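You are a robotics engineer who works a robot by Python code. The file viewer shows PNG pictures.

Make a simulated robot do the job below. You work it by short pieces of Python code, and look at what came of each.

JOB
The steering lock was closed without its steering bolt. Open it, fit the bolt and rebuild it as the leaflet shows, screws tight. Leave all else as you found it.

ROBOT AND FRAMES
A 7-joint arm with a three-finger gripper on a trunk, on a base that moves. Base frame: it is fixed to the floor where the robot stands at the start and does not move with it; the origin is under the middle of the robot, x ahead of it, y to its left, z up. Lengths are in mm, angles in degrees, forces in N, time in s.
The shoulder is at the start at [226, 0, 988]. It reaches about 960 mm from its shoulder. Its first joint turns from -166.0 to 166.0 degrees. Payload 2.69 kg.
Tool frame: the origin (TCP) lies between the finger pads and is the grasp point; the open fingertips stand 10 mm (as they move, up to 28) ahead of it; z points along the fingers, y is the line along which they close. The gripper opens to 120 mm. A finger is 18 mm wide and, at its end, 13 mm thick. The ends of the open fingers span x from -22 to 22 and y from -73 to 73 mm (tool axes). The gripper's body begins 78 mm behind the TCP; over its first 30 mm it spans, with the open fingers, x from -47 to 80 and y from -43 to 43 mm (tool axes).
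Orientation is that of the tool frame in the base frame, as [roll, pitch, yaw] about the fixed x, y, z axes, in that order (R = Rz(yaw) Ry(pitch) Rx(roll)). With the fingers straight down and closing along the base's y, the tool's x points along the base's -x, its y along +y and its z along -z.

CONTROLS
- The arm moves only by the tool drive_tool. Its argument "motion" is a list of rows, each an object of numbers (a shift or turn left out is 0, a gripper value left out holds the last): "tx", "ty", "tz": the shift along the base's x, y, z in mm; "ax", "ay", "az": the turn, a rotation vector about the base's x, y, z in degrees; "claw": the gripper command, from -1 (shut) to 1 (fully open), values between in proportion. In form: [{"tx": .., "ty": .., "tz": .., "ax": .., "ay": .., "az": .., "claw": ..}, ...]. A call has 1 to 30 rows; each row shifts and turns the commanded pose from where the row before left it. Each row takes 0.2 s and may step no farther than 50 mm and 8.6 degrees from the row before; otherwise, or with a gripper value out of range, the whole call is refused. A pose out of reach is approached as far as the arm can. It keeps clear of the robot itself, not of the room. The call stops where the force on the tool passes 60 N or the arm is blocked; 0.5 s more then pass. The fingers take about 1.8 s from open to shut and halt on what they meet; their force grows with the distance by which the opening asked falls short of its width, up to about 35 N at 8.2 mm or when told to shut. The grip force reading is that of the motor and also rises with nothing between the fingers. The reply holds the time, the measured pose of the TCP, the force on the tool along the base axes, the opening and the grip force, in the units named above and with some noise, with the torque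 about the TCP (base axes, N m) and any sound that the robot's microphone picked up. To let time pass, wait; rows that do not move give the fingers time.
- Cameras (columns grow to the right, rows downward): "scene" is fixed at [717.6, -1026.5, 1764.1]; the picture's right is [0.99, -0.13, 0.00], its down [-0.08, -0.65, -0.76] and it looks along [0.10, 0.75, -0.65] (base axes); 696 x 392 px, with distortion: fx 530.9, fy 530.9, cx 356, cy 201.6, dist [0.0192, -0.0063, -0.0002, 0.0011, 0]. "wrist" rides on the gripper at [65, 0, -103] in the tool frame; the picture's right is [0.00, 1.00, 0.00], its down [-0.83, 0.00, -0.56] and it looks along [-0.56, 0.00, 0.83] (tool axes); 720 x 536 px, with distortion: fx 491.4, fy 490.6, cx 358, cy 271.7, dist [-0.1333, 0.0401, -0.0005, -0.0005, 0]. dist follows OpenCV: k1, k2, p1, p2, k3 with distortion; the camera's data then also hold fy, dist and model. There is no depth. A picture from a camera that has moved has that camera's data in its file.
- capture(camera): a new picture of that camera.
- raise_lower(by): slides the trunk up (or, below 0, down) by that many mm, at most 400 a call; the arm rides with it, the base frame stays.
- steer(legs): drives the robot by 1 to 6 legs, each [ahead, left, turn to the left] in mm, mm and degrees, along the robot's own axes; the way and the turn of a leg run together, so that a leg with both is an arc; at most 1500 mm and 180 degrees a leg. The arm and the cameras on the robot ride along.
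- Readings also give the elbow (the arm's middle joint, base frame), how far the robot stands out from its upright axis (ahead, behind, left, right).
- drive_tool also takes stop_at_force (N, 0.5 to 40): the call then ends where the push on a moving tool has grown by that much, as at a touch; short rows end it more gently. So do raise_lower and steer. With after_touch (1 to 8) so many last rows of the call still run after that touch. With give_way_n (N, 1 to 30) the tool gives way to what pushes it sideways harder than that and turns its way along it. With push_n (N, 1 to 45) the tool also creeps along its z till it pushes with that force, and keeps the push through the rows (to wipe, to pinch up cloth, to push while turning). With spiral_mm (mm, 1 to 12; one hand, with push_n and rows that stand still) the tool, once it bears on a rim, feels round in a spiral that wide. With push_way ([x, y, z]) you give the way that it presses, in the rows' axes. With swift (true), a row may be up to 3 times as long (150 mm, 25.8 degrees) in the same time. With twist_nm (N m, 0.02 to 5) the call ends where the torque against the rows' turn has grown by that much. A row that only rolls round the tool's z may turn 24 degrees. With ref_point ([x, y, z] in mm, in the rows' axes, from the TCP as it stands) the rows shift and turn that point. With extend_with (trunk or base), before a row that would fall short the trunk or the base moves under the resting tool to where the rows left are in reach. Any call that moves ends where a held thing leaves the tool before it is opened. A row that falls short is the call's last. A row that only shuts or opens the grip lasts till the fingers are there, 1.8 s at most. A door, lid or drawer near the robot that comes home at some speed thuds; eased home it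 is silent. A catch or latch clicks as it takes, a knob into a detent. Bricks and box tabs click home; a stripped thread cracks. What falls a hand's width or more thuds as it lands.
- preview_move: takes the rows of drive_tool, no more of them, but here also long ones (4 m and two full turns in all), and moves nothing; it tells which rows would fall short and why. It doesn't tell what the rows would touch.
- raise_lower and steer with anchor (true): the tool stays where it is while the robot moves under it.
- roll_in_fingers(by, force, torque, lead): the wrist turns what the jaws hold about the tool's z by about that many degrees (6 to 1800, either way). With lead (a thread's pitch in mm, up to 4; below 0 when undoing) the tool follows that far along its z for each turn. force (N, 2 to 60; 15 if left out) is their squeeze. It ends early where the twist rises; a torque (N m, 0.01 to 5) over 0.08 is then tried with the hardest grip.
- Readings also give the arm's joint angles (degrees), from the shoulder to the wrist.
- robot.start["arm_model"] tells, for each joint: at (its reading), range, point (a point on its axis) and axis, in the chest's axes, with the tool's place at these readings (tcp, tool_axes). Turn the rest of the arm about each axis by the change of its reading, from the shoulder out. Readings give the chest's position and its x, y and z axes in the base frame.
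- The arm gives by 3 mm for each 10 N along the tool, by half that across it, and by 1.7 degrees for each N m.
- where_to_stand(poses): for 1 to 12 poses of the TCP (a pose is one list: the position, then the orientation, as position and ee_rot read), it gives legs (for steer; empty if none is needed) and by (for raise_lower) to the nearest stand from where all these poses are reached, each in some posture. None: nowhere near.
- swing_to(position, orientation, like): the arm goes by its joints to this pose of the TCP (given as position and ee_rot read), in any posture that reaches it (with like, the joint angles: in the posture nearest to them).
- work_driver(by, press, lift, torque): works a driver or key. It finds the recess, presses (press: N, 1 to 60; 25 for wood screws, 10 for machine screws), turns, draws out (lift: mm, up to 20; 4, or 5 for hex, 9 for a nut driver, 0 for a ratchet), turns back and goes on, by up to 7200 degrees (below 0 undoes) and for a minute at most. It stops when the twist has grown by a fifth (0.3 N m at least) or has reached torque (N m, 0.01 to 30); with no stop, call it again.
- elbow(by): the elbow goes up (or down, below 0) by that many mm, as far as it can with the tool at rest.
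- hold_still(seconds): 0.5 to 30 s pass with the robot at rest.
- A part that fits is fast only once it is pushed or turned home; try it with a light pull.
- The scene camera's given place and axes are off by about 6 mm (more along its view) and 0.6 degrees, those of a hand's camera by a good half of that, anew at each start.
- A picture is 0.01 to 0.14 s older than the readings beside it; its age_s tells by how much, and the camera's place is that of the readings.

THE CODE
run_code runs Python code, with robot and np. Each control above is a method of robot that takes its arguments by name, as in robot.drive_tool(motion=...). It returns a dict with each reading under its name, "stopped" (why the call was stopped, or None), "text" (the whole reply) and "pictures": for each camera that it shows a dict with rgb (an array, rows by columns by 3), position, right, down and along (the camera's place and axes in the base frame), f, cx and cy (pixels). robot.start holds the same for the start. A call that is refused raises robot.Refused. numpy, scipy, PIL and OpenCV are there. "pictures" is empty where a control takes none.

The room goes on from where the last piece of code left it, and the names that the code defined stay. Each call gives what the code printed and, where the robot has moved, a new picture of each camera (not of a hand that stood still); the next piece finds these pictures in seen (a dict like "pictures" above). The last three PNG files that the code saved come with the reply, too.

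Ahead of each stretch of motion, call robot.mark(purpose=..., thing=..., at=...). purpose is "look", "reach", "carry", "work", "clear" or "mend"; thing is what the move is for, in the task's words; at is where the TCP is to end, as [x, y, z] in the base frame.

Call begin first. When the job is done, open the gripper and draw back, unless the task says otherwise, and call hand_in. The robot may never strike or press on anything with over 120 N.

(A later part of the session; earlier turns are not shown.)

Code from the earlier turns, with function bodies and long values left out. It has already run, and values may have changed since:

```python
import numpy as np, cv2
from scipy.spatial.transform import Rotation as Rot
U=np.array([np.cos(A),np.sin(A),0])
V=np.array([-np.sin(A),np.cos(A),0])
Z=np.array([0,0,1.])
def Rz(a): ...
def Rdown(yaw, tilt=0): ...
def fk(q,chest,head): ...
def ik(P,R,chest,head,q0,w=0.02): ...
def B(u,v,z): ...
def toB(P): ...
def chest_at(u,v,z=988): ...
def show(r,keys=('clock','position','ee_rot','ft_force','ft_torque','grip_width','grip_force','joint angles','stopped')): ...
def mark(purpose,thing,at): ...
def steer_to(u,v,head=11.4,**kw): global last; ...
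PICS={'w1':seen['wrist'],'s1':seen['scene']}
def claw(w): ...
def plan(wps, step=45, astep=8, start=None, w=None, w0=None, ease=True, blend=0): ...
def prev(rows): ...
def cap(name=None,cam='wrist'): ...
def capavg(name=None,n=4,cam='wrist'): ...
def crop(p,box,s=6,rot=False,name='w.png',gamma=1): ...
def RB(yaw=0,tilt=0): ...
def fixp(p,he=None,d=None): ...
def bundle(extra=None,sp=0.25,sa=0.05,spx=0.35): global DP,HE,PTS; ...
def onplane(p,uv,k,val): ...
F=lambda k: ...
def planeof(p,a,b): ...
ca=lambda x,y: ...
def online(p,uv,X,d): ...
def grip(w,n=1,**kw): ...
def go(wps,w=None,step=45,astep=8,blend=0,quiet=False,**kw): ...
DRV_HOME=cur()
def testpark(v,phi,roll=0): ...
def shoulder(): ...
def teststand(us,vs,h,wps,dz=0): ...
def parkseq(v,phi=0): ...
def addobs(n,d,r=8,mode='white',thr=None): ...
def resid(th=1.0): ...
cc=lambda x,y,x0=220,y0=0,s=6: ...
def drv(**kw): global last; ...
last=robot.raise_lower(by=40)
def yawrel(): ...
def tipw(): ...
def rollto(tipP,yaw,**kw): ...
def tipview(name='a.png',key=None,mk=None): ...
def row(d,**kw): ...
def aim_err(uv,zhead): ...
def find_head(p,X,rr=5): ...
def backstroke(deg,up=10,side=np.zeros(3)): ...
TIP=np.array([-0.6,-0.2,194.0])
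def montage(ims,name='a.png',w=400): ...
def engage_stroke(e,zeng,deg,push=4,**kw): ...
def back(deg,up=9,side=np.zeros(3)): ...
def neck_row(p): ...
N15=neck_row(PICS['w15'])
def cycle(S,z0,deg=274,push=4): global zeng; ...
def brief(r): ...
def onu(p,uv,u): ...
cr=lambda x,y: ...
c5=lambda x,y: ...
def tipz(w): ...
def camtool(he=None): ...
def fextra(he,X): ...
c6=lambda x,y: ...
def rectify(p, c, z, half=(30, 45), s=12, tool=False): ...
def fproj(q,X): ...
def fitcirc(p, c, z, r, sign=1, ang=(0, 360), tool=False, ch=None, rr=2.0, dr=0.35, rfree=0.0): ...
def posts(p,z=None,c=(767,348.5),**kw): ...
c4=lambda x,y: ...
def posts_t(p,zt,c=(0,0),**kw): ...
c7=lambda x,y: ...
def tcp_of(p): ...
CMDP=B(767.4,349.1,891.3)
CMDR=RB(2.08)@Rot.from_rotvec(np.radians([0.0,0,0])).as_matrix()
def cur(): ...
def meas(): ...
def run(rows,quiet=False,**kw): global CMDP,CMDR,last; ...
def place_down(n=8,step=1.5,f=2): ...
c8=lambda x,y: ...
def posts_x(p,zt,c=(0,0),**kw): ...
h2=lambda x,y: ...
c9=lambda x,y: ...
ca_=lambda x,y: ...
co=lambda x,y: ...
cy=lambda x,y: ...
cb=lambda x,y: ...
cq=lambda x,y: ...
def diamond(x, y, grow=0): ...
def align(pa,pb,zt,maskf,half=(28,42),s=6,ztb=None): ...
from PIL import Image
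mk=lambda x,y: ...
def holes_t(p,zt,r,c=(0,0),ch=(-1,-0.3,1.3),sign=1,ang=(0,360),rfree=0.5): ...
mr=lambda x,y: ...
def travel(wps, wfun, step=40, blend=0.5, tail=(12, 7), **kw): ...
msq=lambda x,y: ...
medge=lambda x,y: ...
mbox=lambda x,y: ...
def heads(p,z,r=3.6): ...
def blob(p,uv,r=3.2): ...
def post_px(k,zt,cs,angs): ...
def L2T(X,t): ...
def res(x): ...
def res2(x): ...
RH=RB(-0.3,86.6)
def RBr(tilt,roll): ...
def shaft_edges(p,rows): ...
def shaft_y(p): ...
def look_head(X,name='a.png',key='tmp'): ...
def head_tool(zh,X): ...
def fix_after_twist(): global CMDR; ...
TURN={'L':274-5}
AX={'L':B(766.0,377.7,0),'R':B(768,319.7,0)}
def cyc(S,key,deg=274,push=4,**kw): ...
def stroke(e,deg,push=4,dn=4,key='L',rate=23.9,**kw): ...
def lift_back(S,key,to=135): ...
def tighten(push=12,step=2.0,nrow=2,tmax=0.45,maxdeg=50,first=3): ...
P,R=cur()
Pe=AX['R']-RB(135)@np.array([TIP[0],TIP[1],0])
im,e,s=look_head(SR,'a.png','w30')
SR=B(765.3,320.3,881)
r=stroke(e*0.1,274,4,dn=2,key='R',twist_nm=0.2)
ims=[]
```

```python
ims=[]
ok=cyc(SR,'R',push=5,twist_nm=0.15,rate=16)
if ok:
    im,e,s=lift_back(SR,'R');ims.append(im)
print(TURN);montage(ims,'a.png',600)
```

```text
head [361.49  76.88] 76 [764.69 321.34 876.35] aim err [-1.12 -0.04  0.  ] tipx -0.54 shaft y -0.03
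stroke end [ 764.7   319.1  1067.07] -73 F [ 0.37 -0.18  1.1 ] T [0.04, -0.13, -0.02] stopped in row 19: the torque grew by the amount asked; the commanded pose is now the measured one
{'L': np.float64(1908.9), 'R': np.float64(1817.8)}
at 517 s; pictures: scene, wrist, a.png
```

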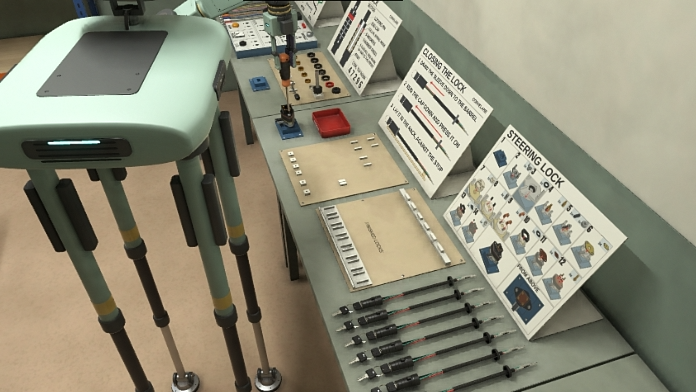

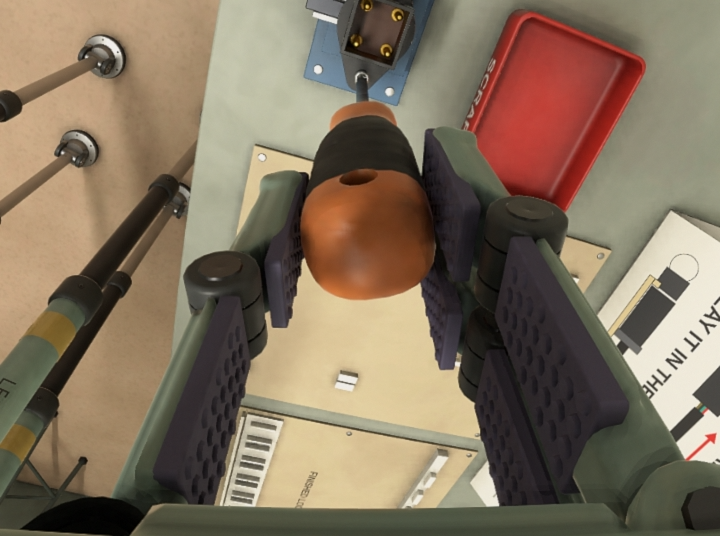

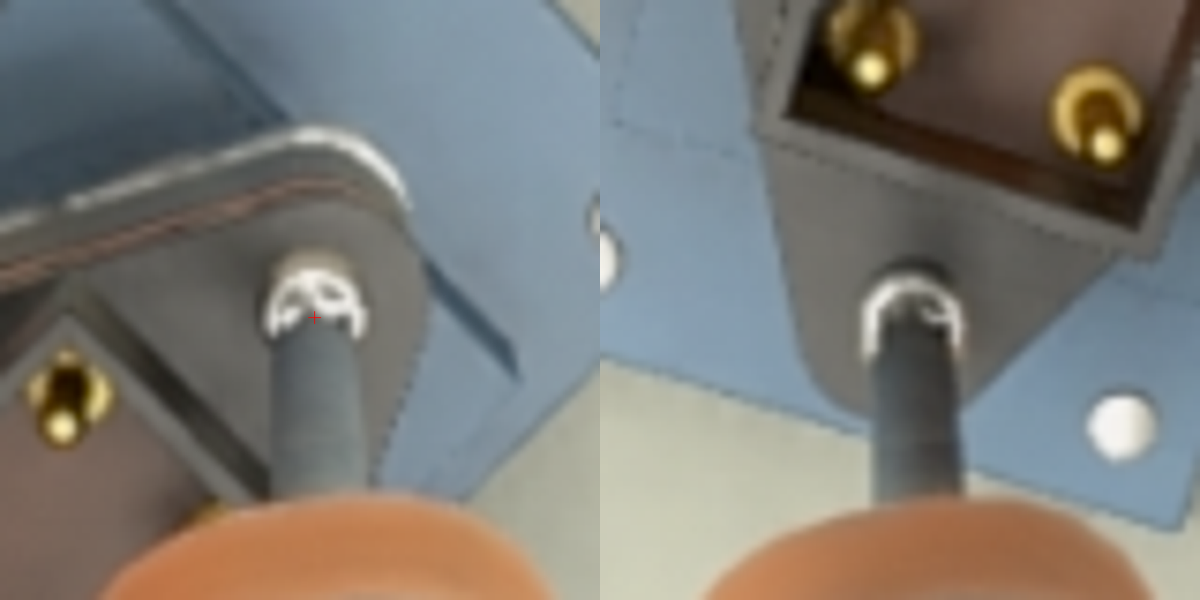

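```python
r=run([dict()]*3+[dict(az=-3.5)]*6,push_n=12)
if r['ft_torque'][2]<0.40: log=tighten(12,2.5,3,0.41,30,first=0)
r=robot.hold_still(seconds=0.5);print(r['ft_force'],r['ft_torque'])
p=capavg('w31');tipview('a.png')
```

```text
cmd [ 764.7   319.1  1066.52] res [ 2.53  1.41  0.    0.09 -0.11  0.6 ] F [ 0.96 -0.81 12.3 ] T [-0.09, -0.03, 0.3] w 32.8 34.6 t 519.5 None
-101.3 -100.6 [ 767.81  320.05 1066.5 ] [-0.73 -0.06 11.9 ] [0.01, 0.02, 0.36] None []
-108.8 -108.1 [ 767.85  320.25 1066.6 ] [ 1.71 -0.14 10.5 ] [0.22, -0.22, 0.42] None []
[1.7, 1.0, 11.7] [0.17, -0.17, 0.36]
at 522 s; pictures: scene, wrist, a.png
```

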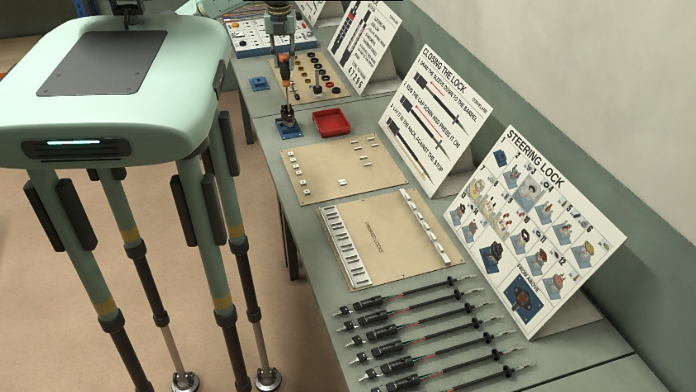

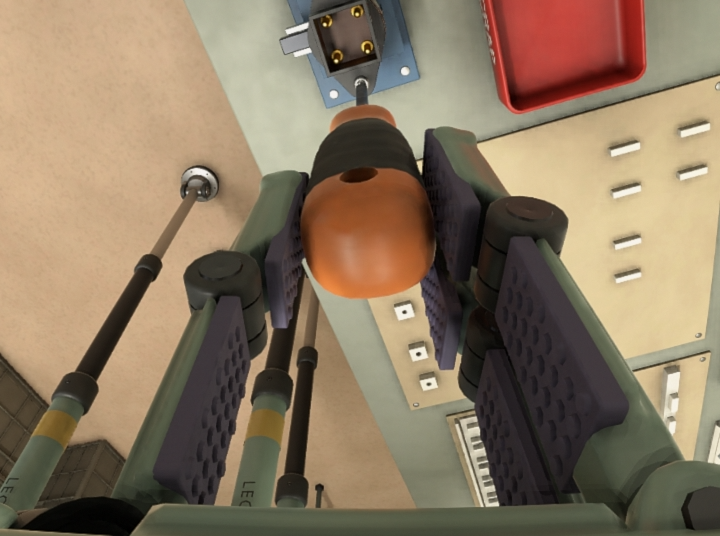

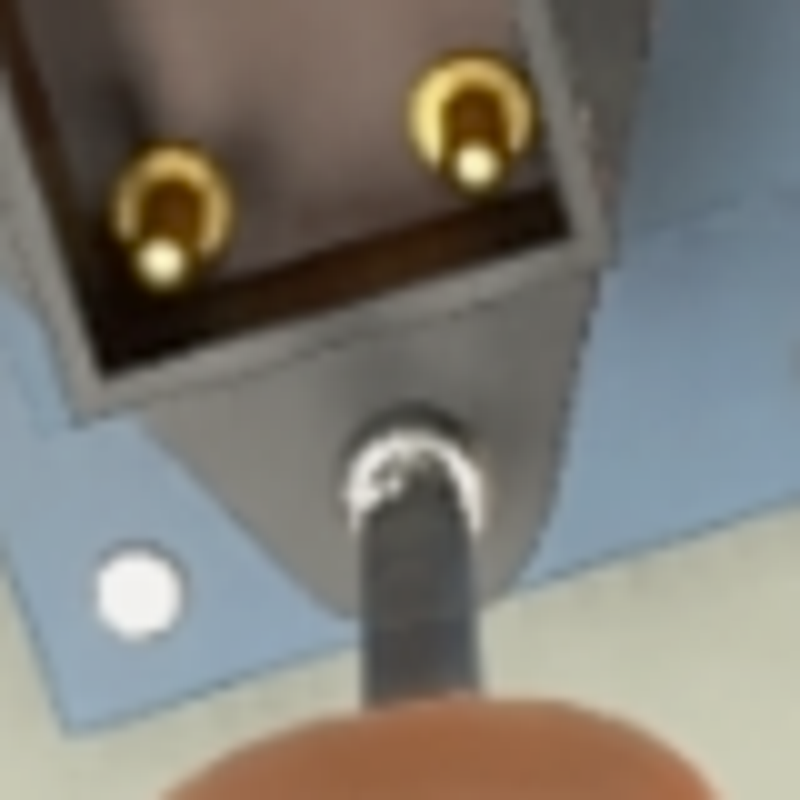

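```python
print(-0.6+(N15-neck_row(PICS['w31']))*0.85)
P,R=cur();d=R@np.array([-1.6,0,0])
r=run([row(d,az=-1),row(d,az=-2.5),dict(az=-2.5),dict(),dict()],push_n=12)
p=capavg('w32');print(-0.6+(N15-neck_row(p))*0.85);tipview('a.png')
```

```text
-3.365894237364151
cmd [ 763.67  316.07 1067.1 ] res [ 0.66  2.7   0.    0.51 -0.34  0.9 ] F [-0.08  1.65 12.7 ] T [0.19, -0.03, 0.42] w 32.8 34.8 t 523.6 None
    ['grip_force: 34.8']
-1.6316358805668036
at 524 s; pictures: scene, wrist, a.png
```

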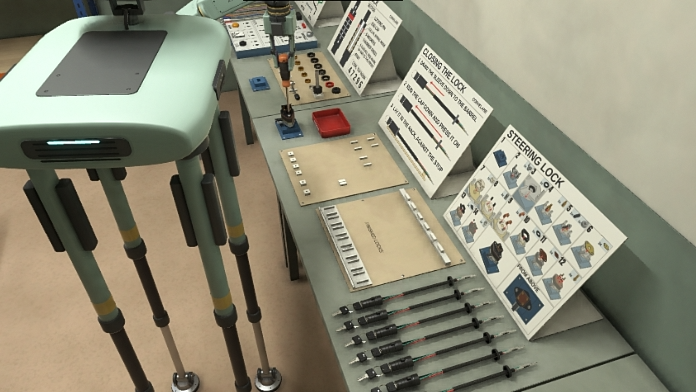

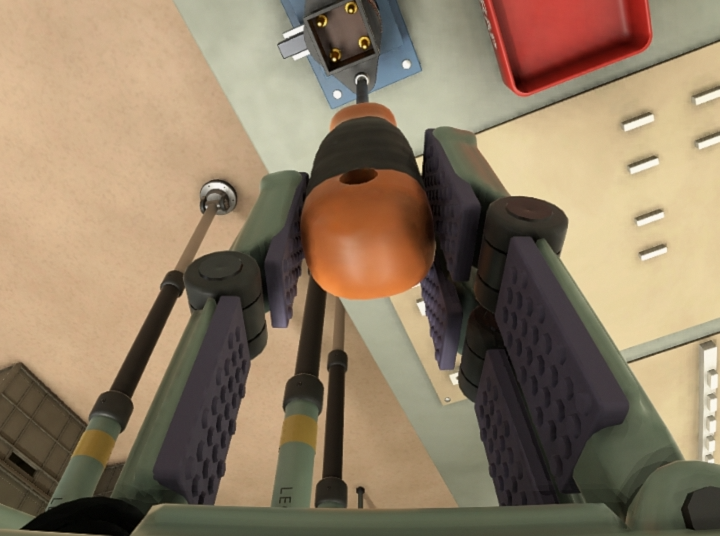

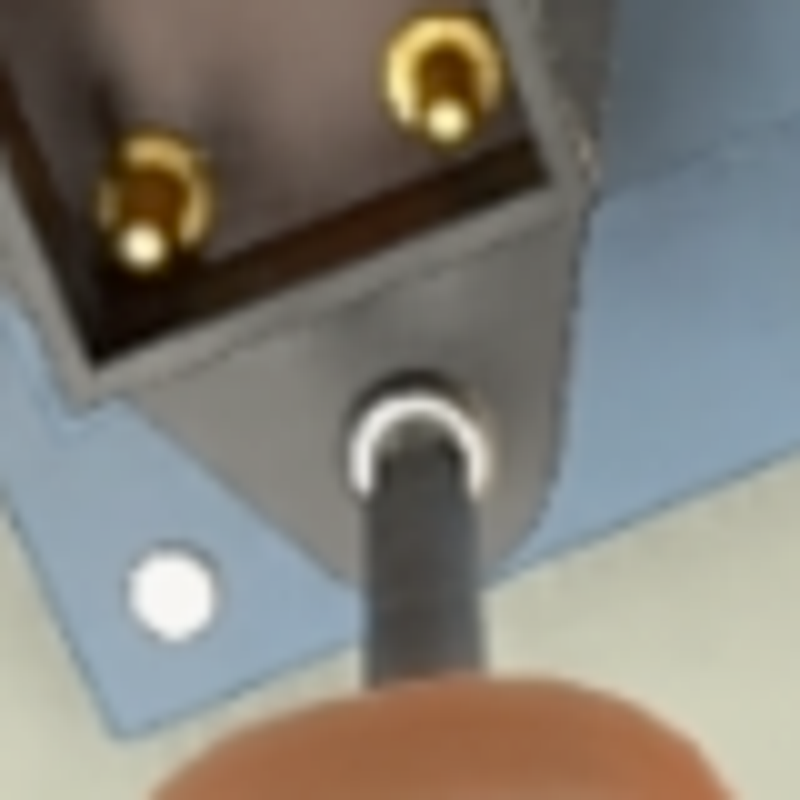

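```python
CMDP[2]-=3.5
P,R=cur()
mark('clear','right screw',P+30*Z)
run([dict(tz=2.5,az=5),dict(tz=9,az=1),dict(tz=18)],quiet=True)
p=capavg('w33',6)
Pm=(tcp_of(p)[0]+meas()[0])/2;print(toB(Pm-CMDP),toB(np.degrees(Rot.from_matrix(meas()[1]@CMDR.T).as_rotvec())),yawrel())
CMDP[:2]=(Pm-0.7*U-0.2*V)[:2];CMDP[2]=Pm[2]+0.3
CMDR=Rot.from_rotvec([0,0,np.radians(0.45)]).as_matrix()@meas()[1]
y=yawrel()
wps=[(B(758,335,1103),RBr(2,y+8)),(B(720,395,1095),RBr(20,-75)),(B(650,425,1005),RBr(60,-32)),(B(630,433,915),RBr(84,-6)),(B(629.5,433.5,870),RH),(B(630.3,433.5,827),RH)]
rowsP=plan(wps,step=40,astep=8.2,blend=0.5)
r=prev(rowsP)
P,R=cur()
for r_ in rowsP:
    P=P+np.array([r_['tx'],r_['ty'],r_['tz']]);R=Rot.from_rotvec(np.radians([r_['ax'],r_['ay'],r_['az']])).as_matrix()@R;print(toB(P+R@TIP).round(),end=' ')
crop(p,(250,0,450,130),6,name='a.png')
```

```text
[ 1.29  1.44 -1.16] [0.06 0.19 0.1 ] -108.80000000000001
20 every row is in reach
[764. 325. 903.] [767. 340. 908.] [773. 354. 908.] [779. 369. 909.] [784. 386. 911.] [790. 393. 910.] [797. 392. 905.] [803. 393. 903.] [809. 396. 902.] [813. 401. 902.] [817. 408. 904.] [818. 416. 906.] [819. 424. 907.] [823. 423. 903.] [825. 424. 900.] [825. 427. 898.] [824. 431. 895.] [823. 432. 871.] [824. 432. 835.] [824. 432. 816.]
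at 525 s; pictures: scene, wrist, a.png
```

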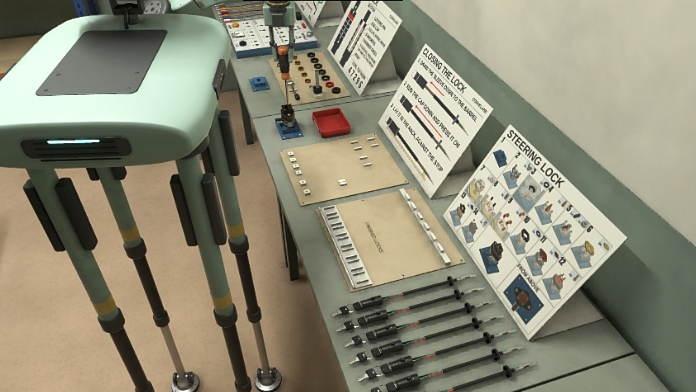

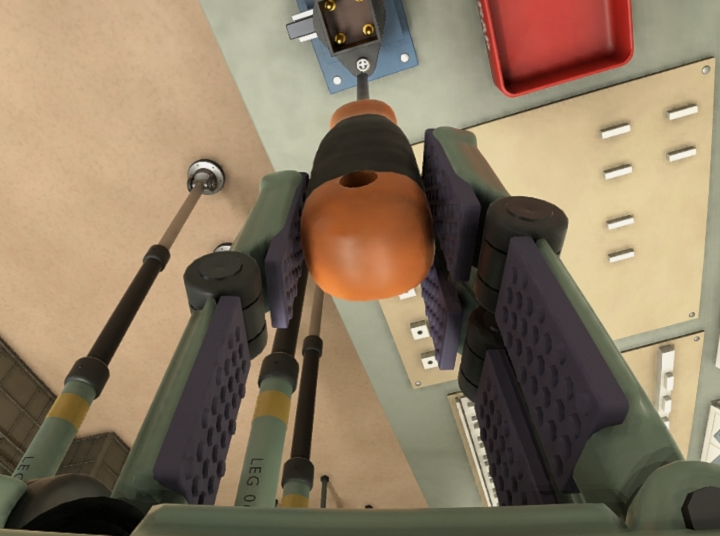

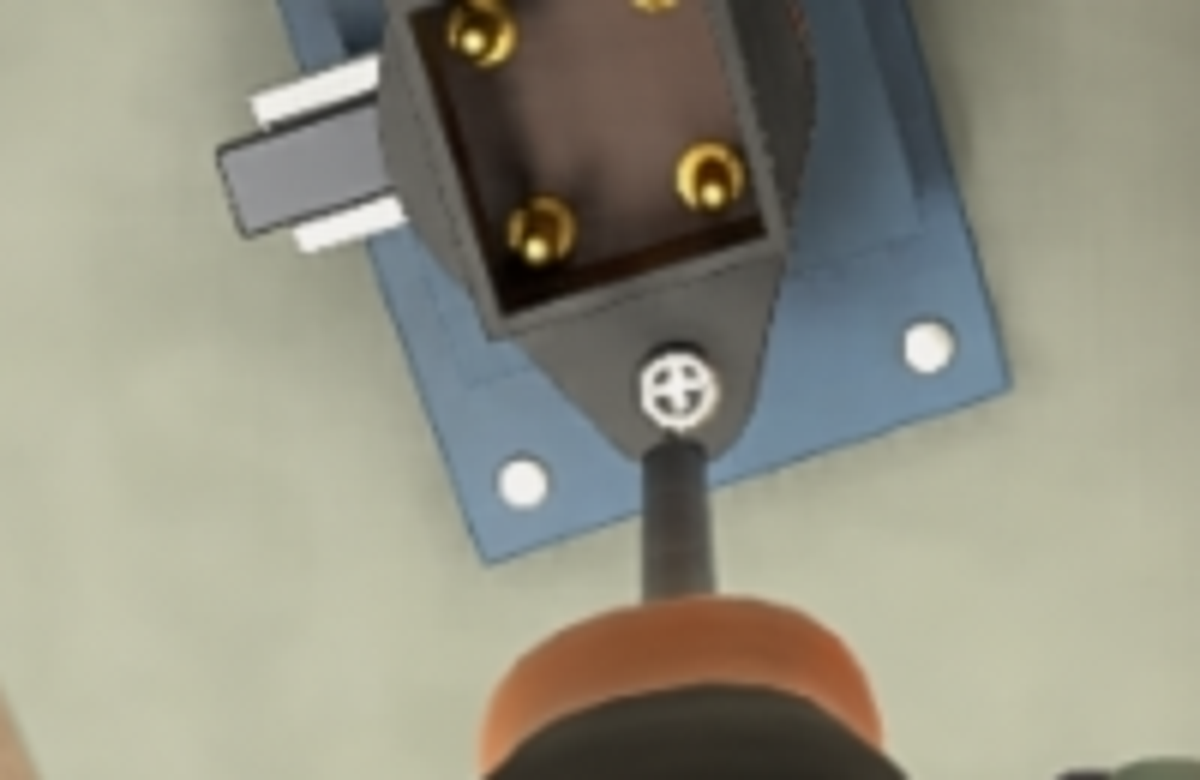

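```python
mark('carry','screwdriver',B(630.3,433.5,818.5))
wps[-1]=(B(630.3,433.5,830),RH)
run(plan(wps,step=40,astep=8.2,blend=0.5))
run([dict(tz=-3)]*2+[dict(tz=-1.5)]*6,stop_at_force=2)
p=capavg('w34')
montage([crop(PICS[k],(100,80,480,320),3,name=None,gamma=0.8) for k in ('w25','w34')],'b.png',960)
```

```text
cmd [630.3 433.5 830. ] res [ 2.43  0.18 -0.41  0.5   0.16 -0.01] F [-0.2  -0.47 -0.7 ] T [-0.04, 0.06, 0.0] w 32.8 34.9 t 529.0 None
cmd [630.3  433.5  819.57] res [ 2.41 -0.95  0.    0.54  0.06  0.18] F [0.26 0.25 0.5 ] T [0.0, -0.05, 0.02] w 32.8 34.6 t 531.0 stopped in row 7: the force on the tool changed by as much a
at 531 s; pictures: scene, wrist, b.png
```

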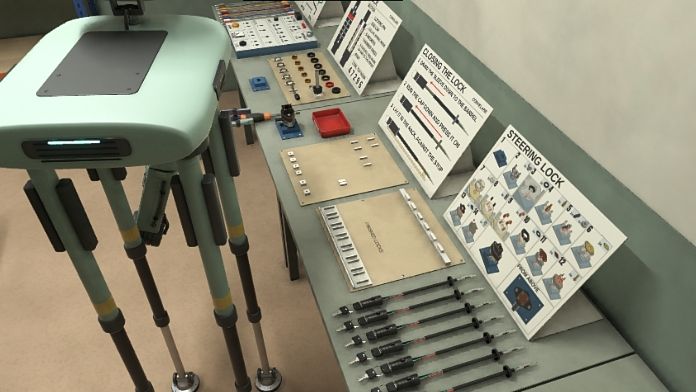

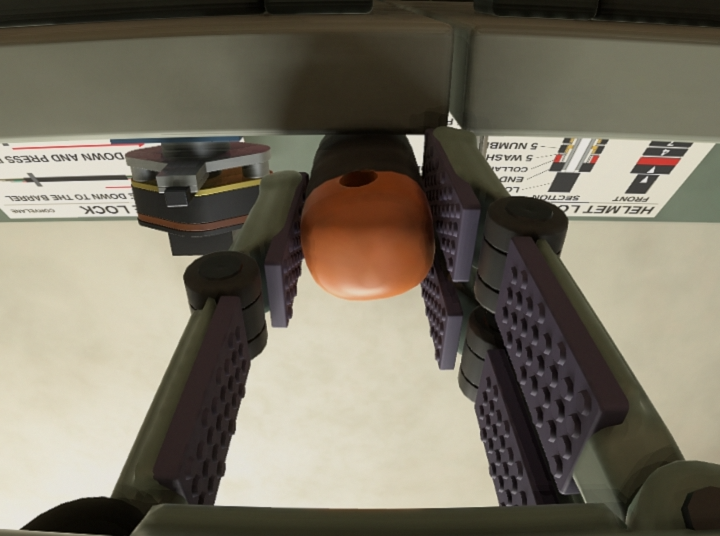

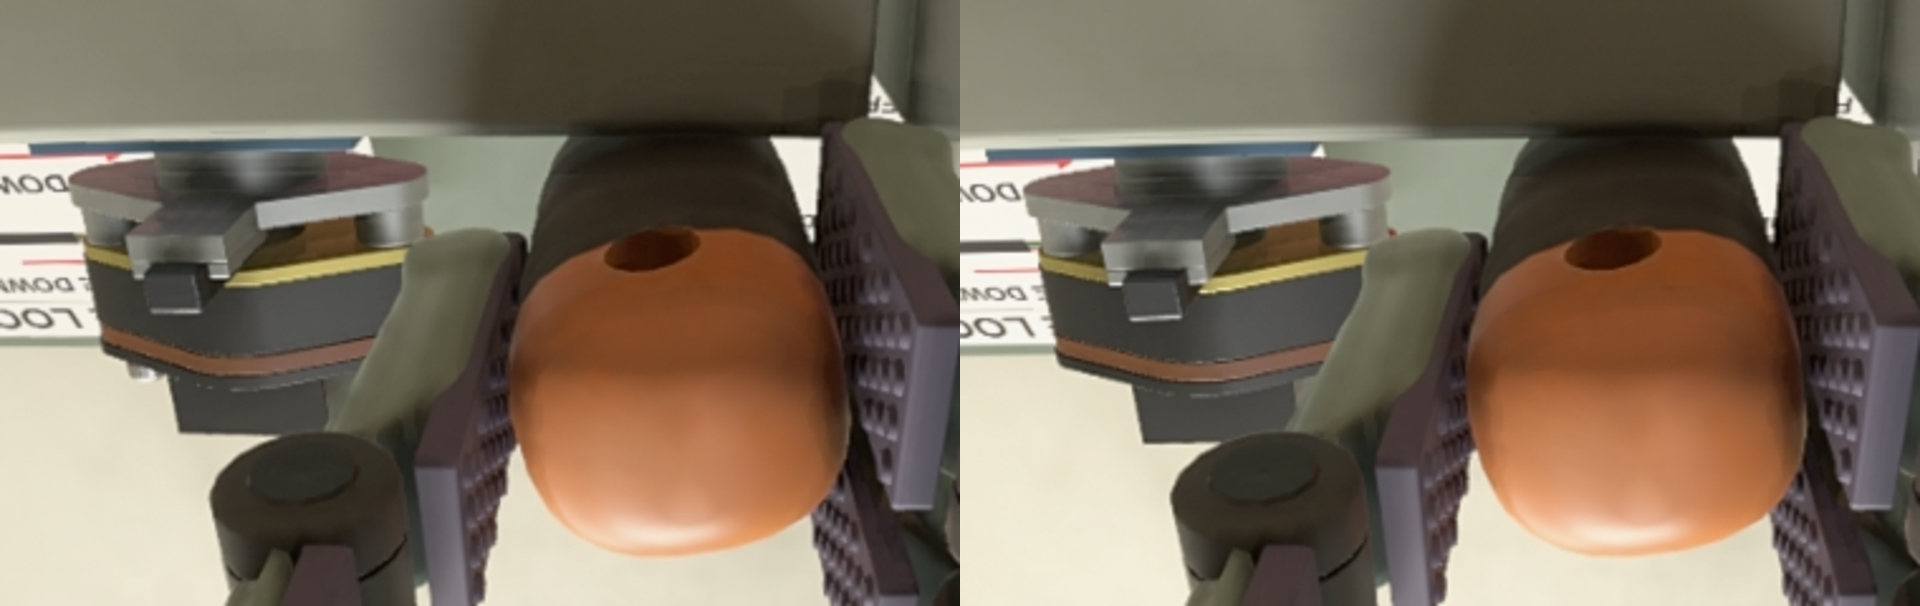

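```python
CMDP+=1.2*U
wps=[(B(628.5,433.2,825.5),RB(0,68)),(B(638.5,433.2,834.5),RB(0,45)),(B(652.5,433.2,836.5),RB(0,22)),(B(663.5,433.2,831.8),RB(0))]
rowsS=plan(wps,step=20,astep=8,blend=0.4,w=54)
r=prev(rowsS)
if 'every row is in reach' in r['text']:
    mark('reach','screwdriver',B(663.5,433.2,831.8))
    run([dict(claw=claw(54))],quiet=True)
    run(rowsS+[dict()])
    p=capavg('w35')
    for k in ('w5','w6','w7','w8','w9'):
        P,R=tcp_of(PICS[k]);print(k,toB(P),toB(R[:,2]),toB(R[:,0]))
    montage([Image.fromarray(PICS[k]['rgb']) for k in ('w4','w5','w6','w7','w8','w9','w35')],'a.png',480)
```

```text
12 every row is in reach
cmd [663.5 433.2 831.8] res [ 0.41  0.26 -0.21  0.    0.2  -0.6 ] F [0. 0. 0.] T [0.0, 0.03, -0.04] w 53.5 0.0 t 534.8 None
w5 [784.42 414.   955.62] [ 0.  0. -1.] [-1.   -0.01 -0.  ]
w6 [788.72 409.03 954.56] [ 0.    0.01 -1.  ] [-1.    0.01 -0.  ]
w7 [672.66 430.38 865.04] [ 0. -0. -1.] [-1. -0. -0.]
w8 [664.14 431.31 831.51] [-0. -0. -1.] [-1.   -0.01  0.  ]
w9 [664.22 431.29 831.5 ] [-0. -0. -1.] [-1.   -0.01  0.  ]
at 535 s; pictures: scene, wrist, a.png
```

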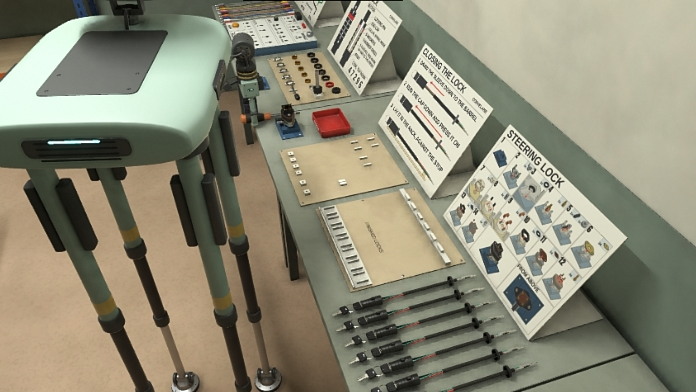

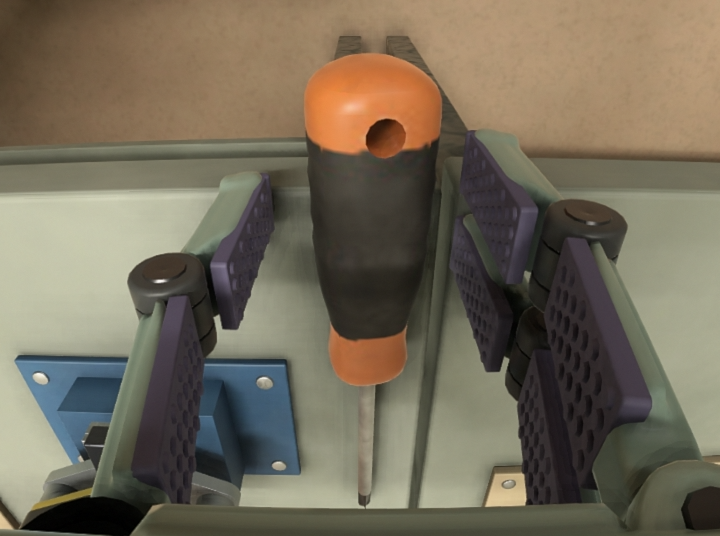

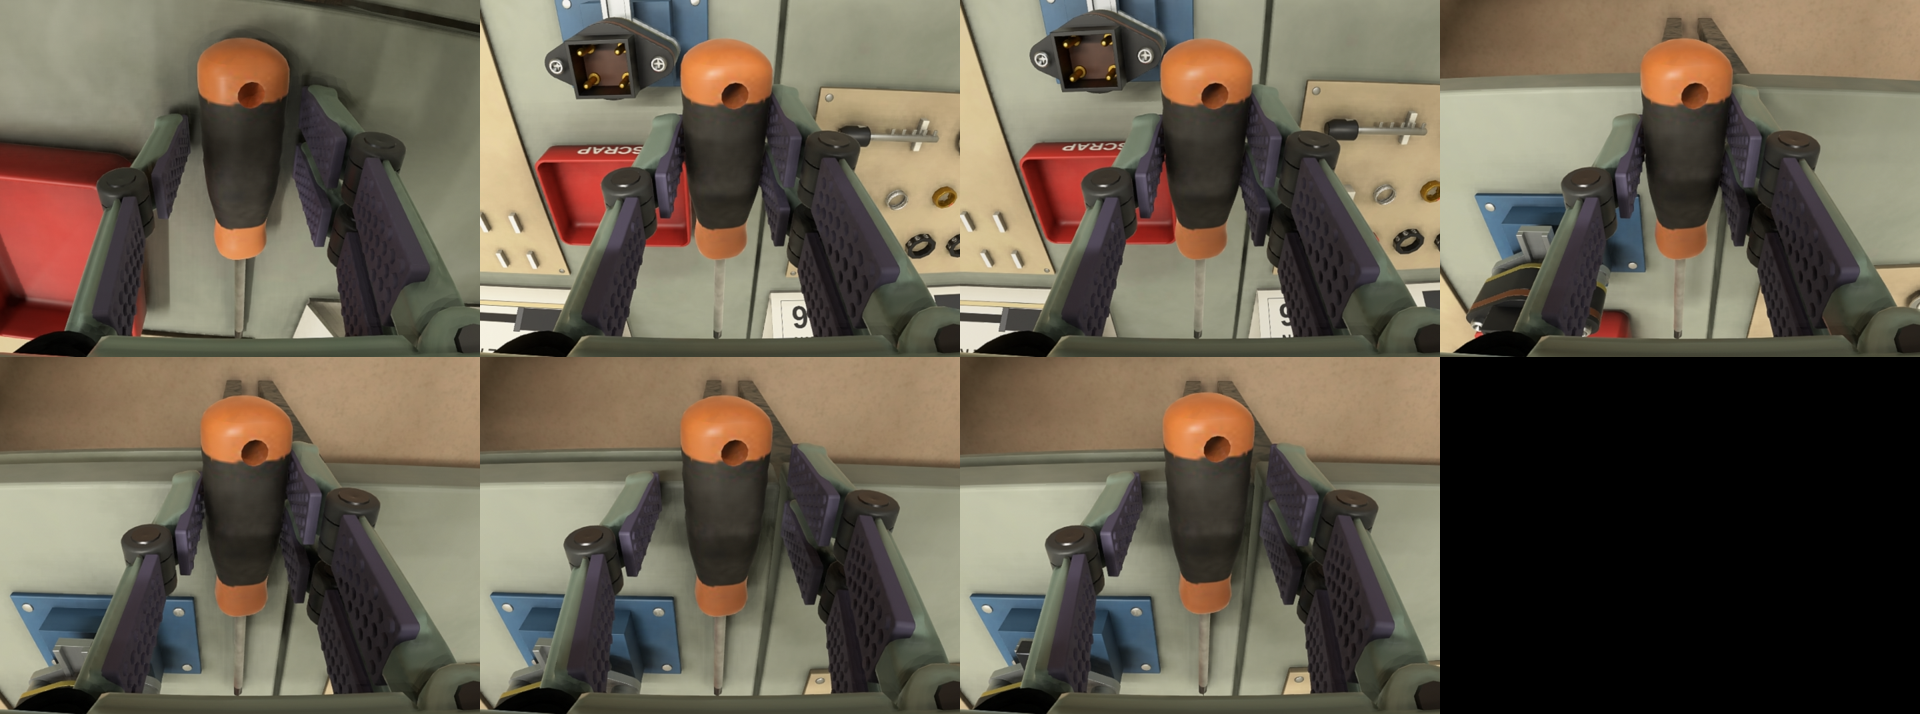

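```python
run([row(0.4*V-0.5*U),dict(claw=-1),dict()])
if 28<last['grip_width']<36:
    mark('carry','screwdriver',B(1003.6,403.9,831.7))
    run(plan([(B(665,433,880),RB(0)),(B(705,428,935),RB(0)),(B(784.4,414,955.5),RB(0))],step=40,blend=0.5)+[dict()])
    p=capavg('w36',6)
    montage([crop(PICS[k],(60,0,330,170),4,name=None,gamma=0.7) for k in ('w5','w36')],'b.png',960)
```

```text
cmd [663.  433.6 831.8] res [ 0.83 -0.02 -0.27  0.    0.1  -0.5 ] F [-0.55 -0.71 -0.6 ] T [0.02, 0.04, 0.0] w 33.2 34.8 t 536.0 None
    ['grip_force: 34.8']
cmd [784.4 414.  955.5] res [ 0.39 -0.01  0.52  0.    0.2  -0.6 ] F [ 0.04 -0.31 -1.6 ] T [0.01, 0.05, 0.01] w 33.2 34.7 t 537.8 None
at 538 s; pictures: scene, wrist, b.png
```

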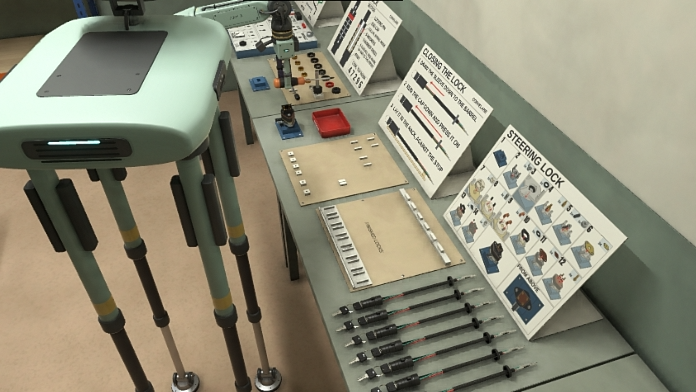

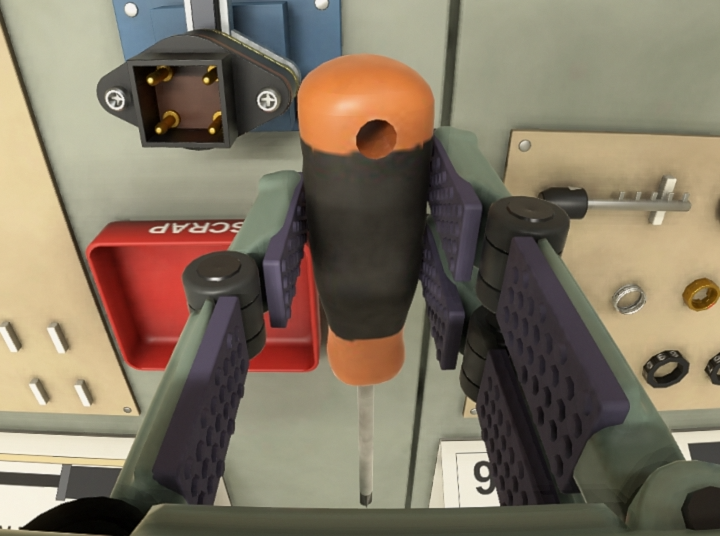

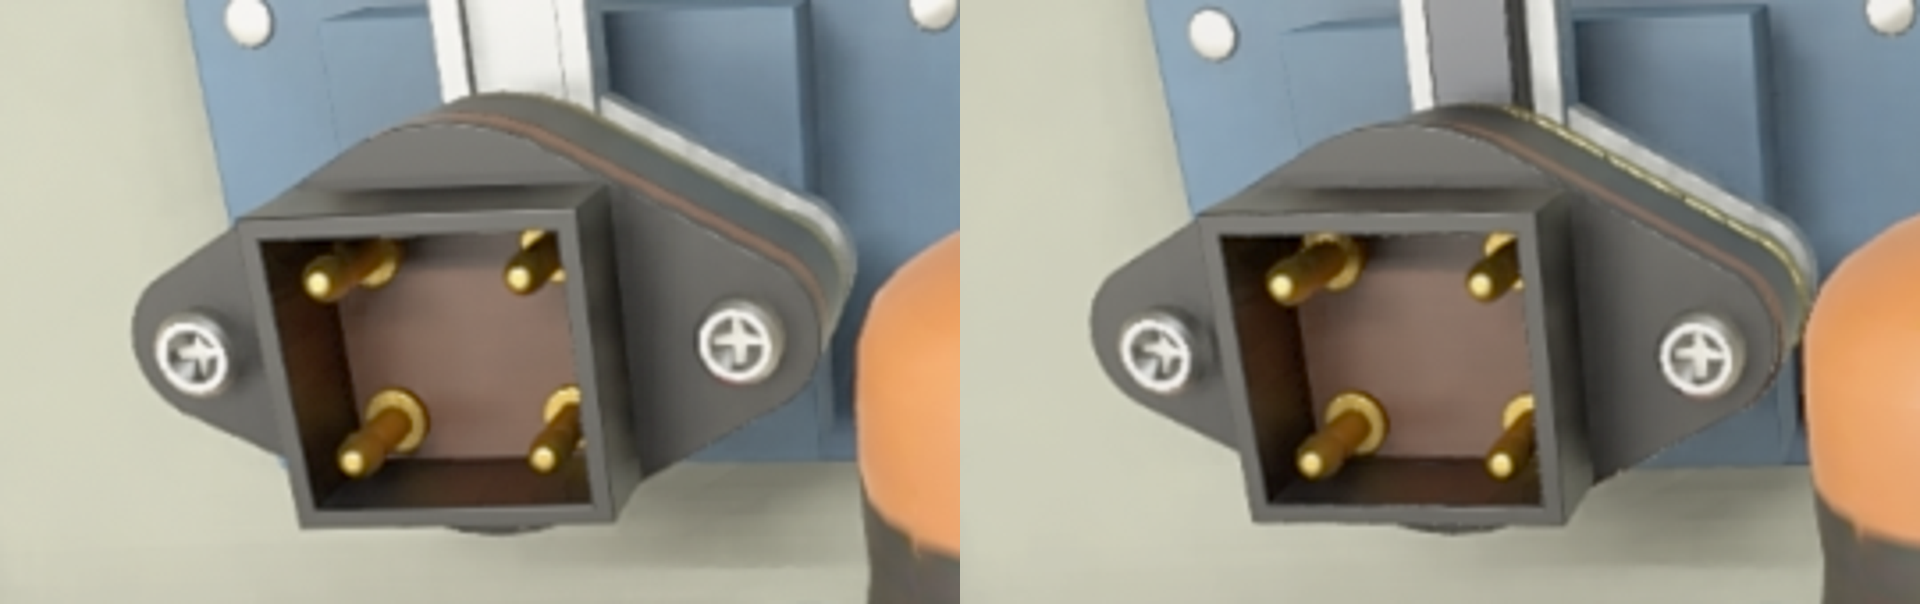

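```python
RD=RB(-83.6)
print(DRV_HOME if 'DRV_HOME' in globals() else None, toB(tcp_of(PICS['w4'])[0]))
wps=[(B(870,412,955),RB(-42)),(B(950,410,948),RB(-70)),(B(1002,404.5,895),RD),(B(1003.4,404,843),RD)]
rows=plan(wps,step=40,astep=8,blend=0.5)
r=prev(rows)
if 'every row is in reach' in r['text']:
    run(rows)
    run([dict(tz=-3)]*2+[dict(tz=-1.5)]*6,stop_at_force=2)
    p=capavg('w37')
    montage([Image.fromarray(PICS[k]['rgb']) for k in ('w4','w37')],'a.png',720)
```

```text
(array([904. , 594.3, 831.7]), array([[-0.31,  0.95, -0.  ],
       [ 0.95,  0.31,  0.  ],
       [ 0.  , -0.  , -1.  ]])) [1002.85  403.23  831.81]
13 every row is in reach
cmd [1003.4  404.   843. ] res [-0.13 -1.22  0.74  0.09  0.11 -0.3 ] F [-0.69 -0.37 -0.5 ] T [0.04, 0.03, 0.01] w 33.2 34.6 t 540.9 None
cmd [1003.4   404.    833.02] res [ 0.11  0.85  0.    0.09  0.11 -0.2 ] F [ 0.53 -0.41  0.9 ] T [0.04, -0.01, -0.01] w 33.2 35.1 t 542.9 stopped in row 7: the force on the tool changed by as much a
at 543 s; pictures: scene, wrist, a.png
```

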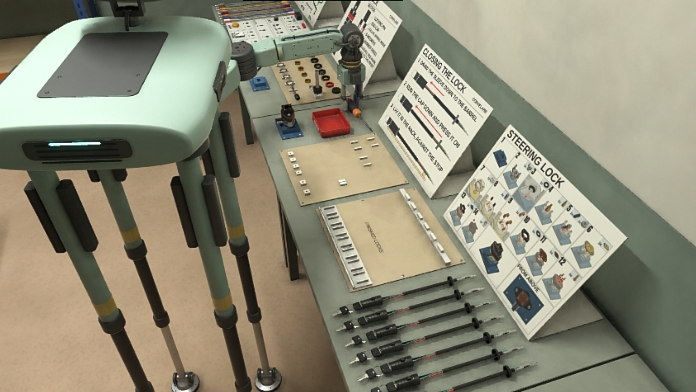

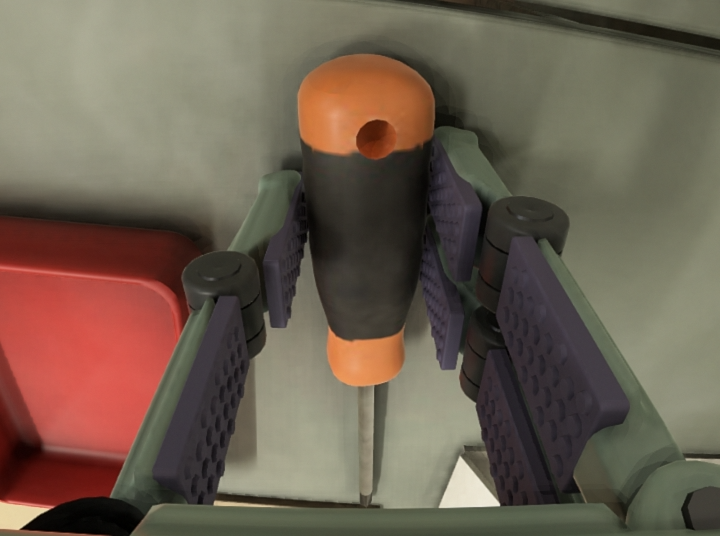

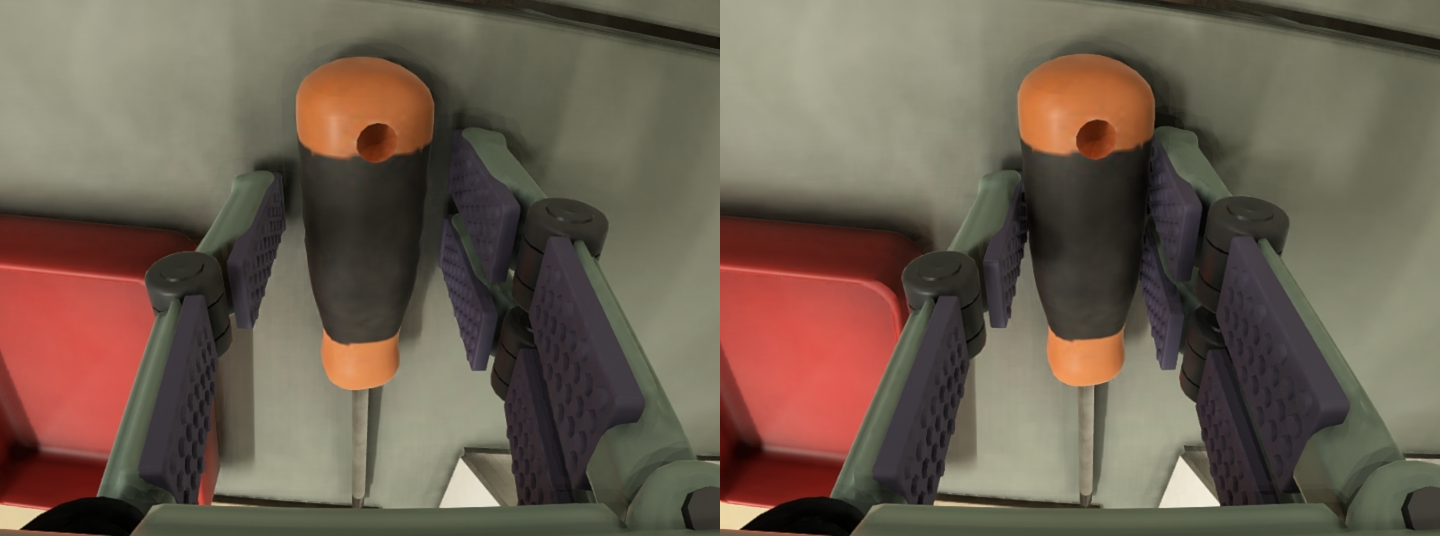

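```python
Pend=B(745,349,1020)
mark('clear','screwdriver',Pend)
run([dict(claw=claw(47)),dict(tz=10),dict(tz=25)],quiet=True)
P,R=cur()
rows=plan([(P+45*Z-8*U,RB(-80)),(B(880,378,1000),RB(-40)),(Pend,RB(0))],step=42,astep=8,blend=0.6)
for i,r_ in enumerate(rows): r_['claw']=claw(47) if i<2 else 1.0
run(rows+[dict(),dict()])
p=capavg('fin',6);sc=capavg('fins',4,'scene')
crop(p,(250,0,480,200),5,name='a.png',gamma=0.8)
s0=robot.start['pictures']['scene']['rgb']
Image.fromarray(np.vstack([s0,sc['rgb']])).resize((1392,1568),Image.LANCZOS).save('b.png')
```

```text
cmd [ 745.  349. 1020.] res [ 1.04 -0.25 -0.26  0.2   0.3  -0.7 ] F [-0.28 -0.35 -0.6 ] T [-0.02, 0.02, -0.02] w 119.6 0.1 t 547.6 None
    ['grip_force: 0.1']
at 548 s; pictures: scene, wrist, a.png, b.png
```

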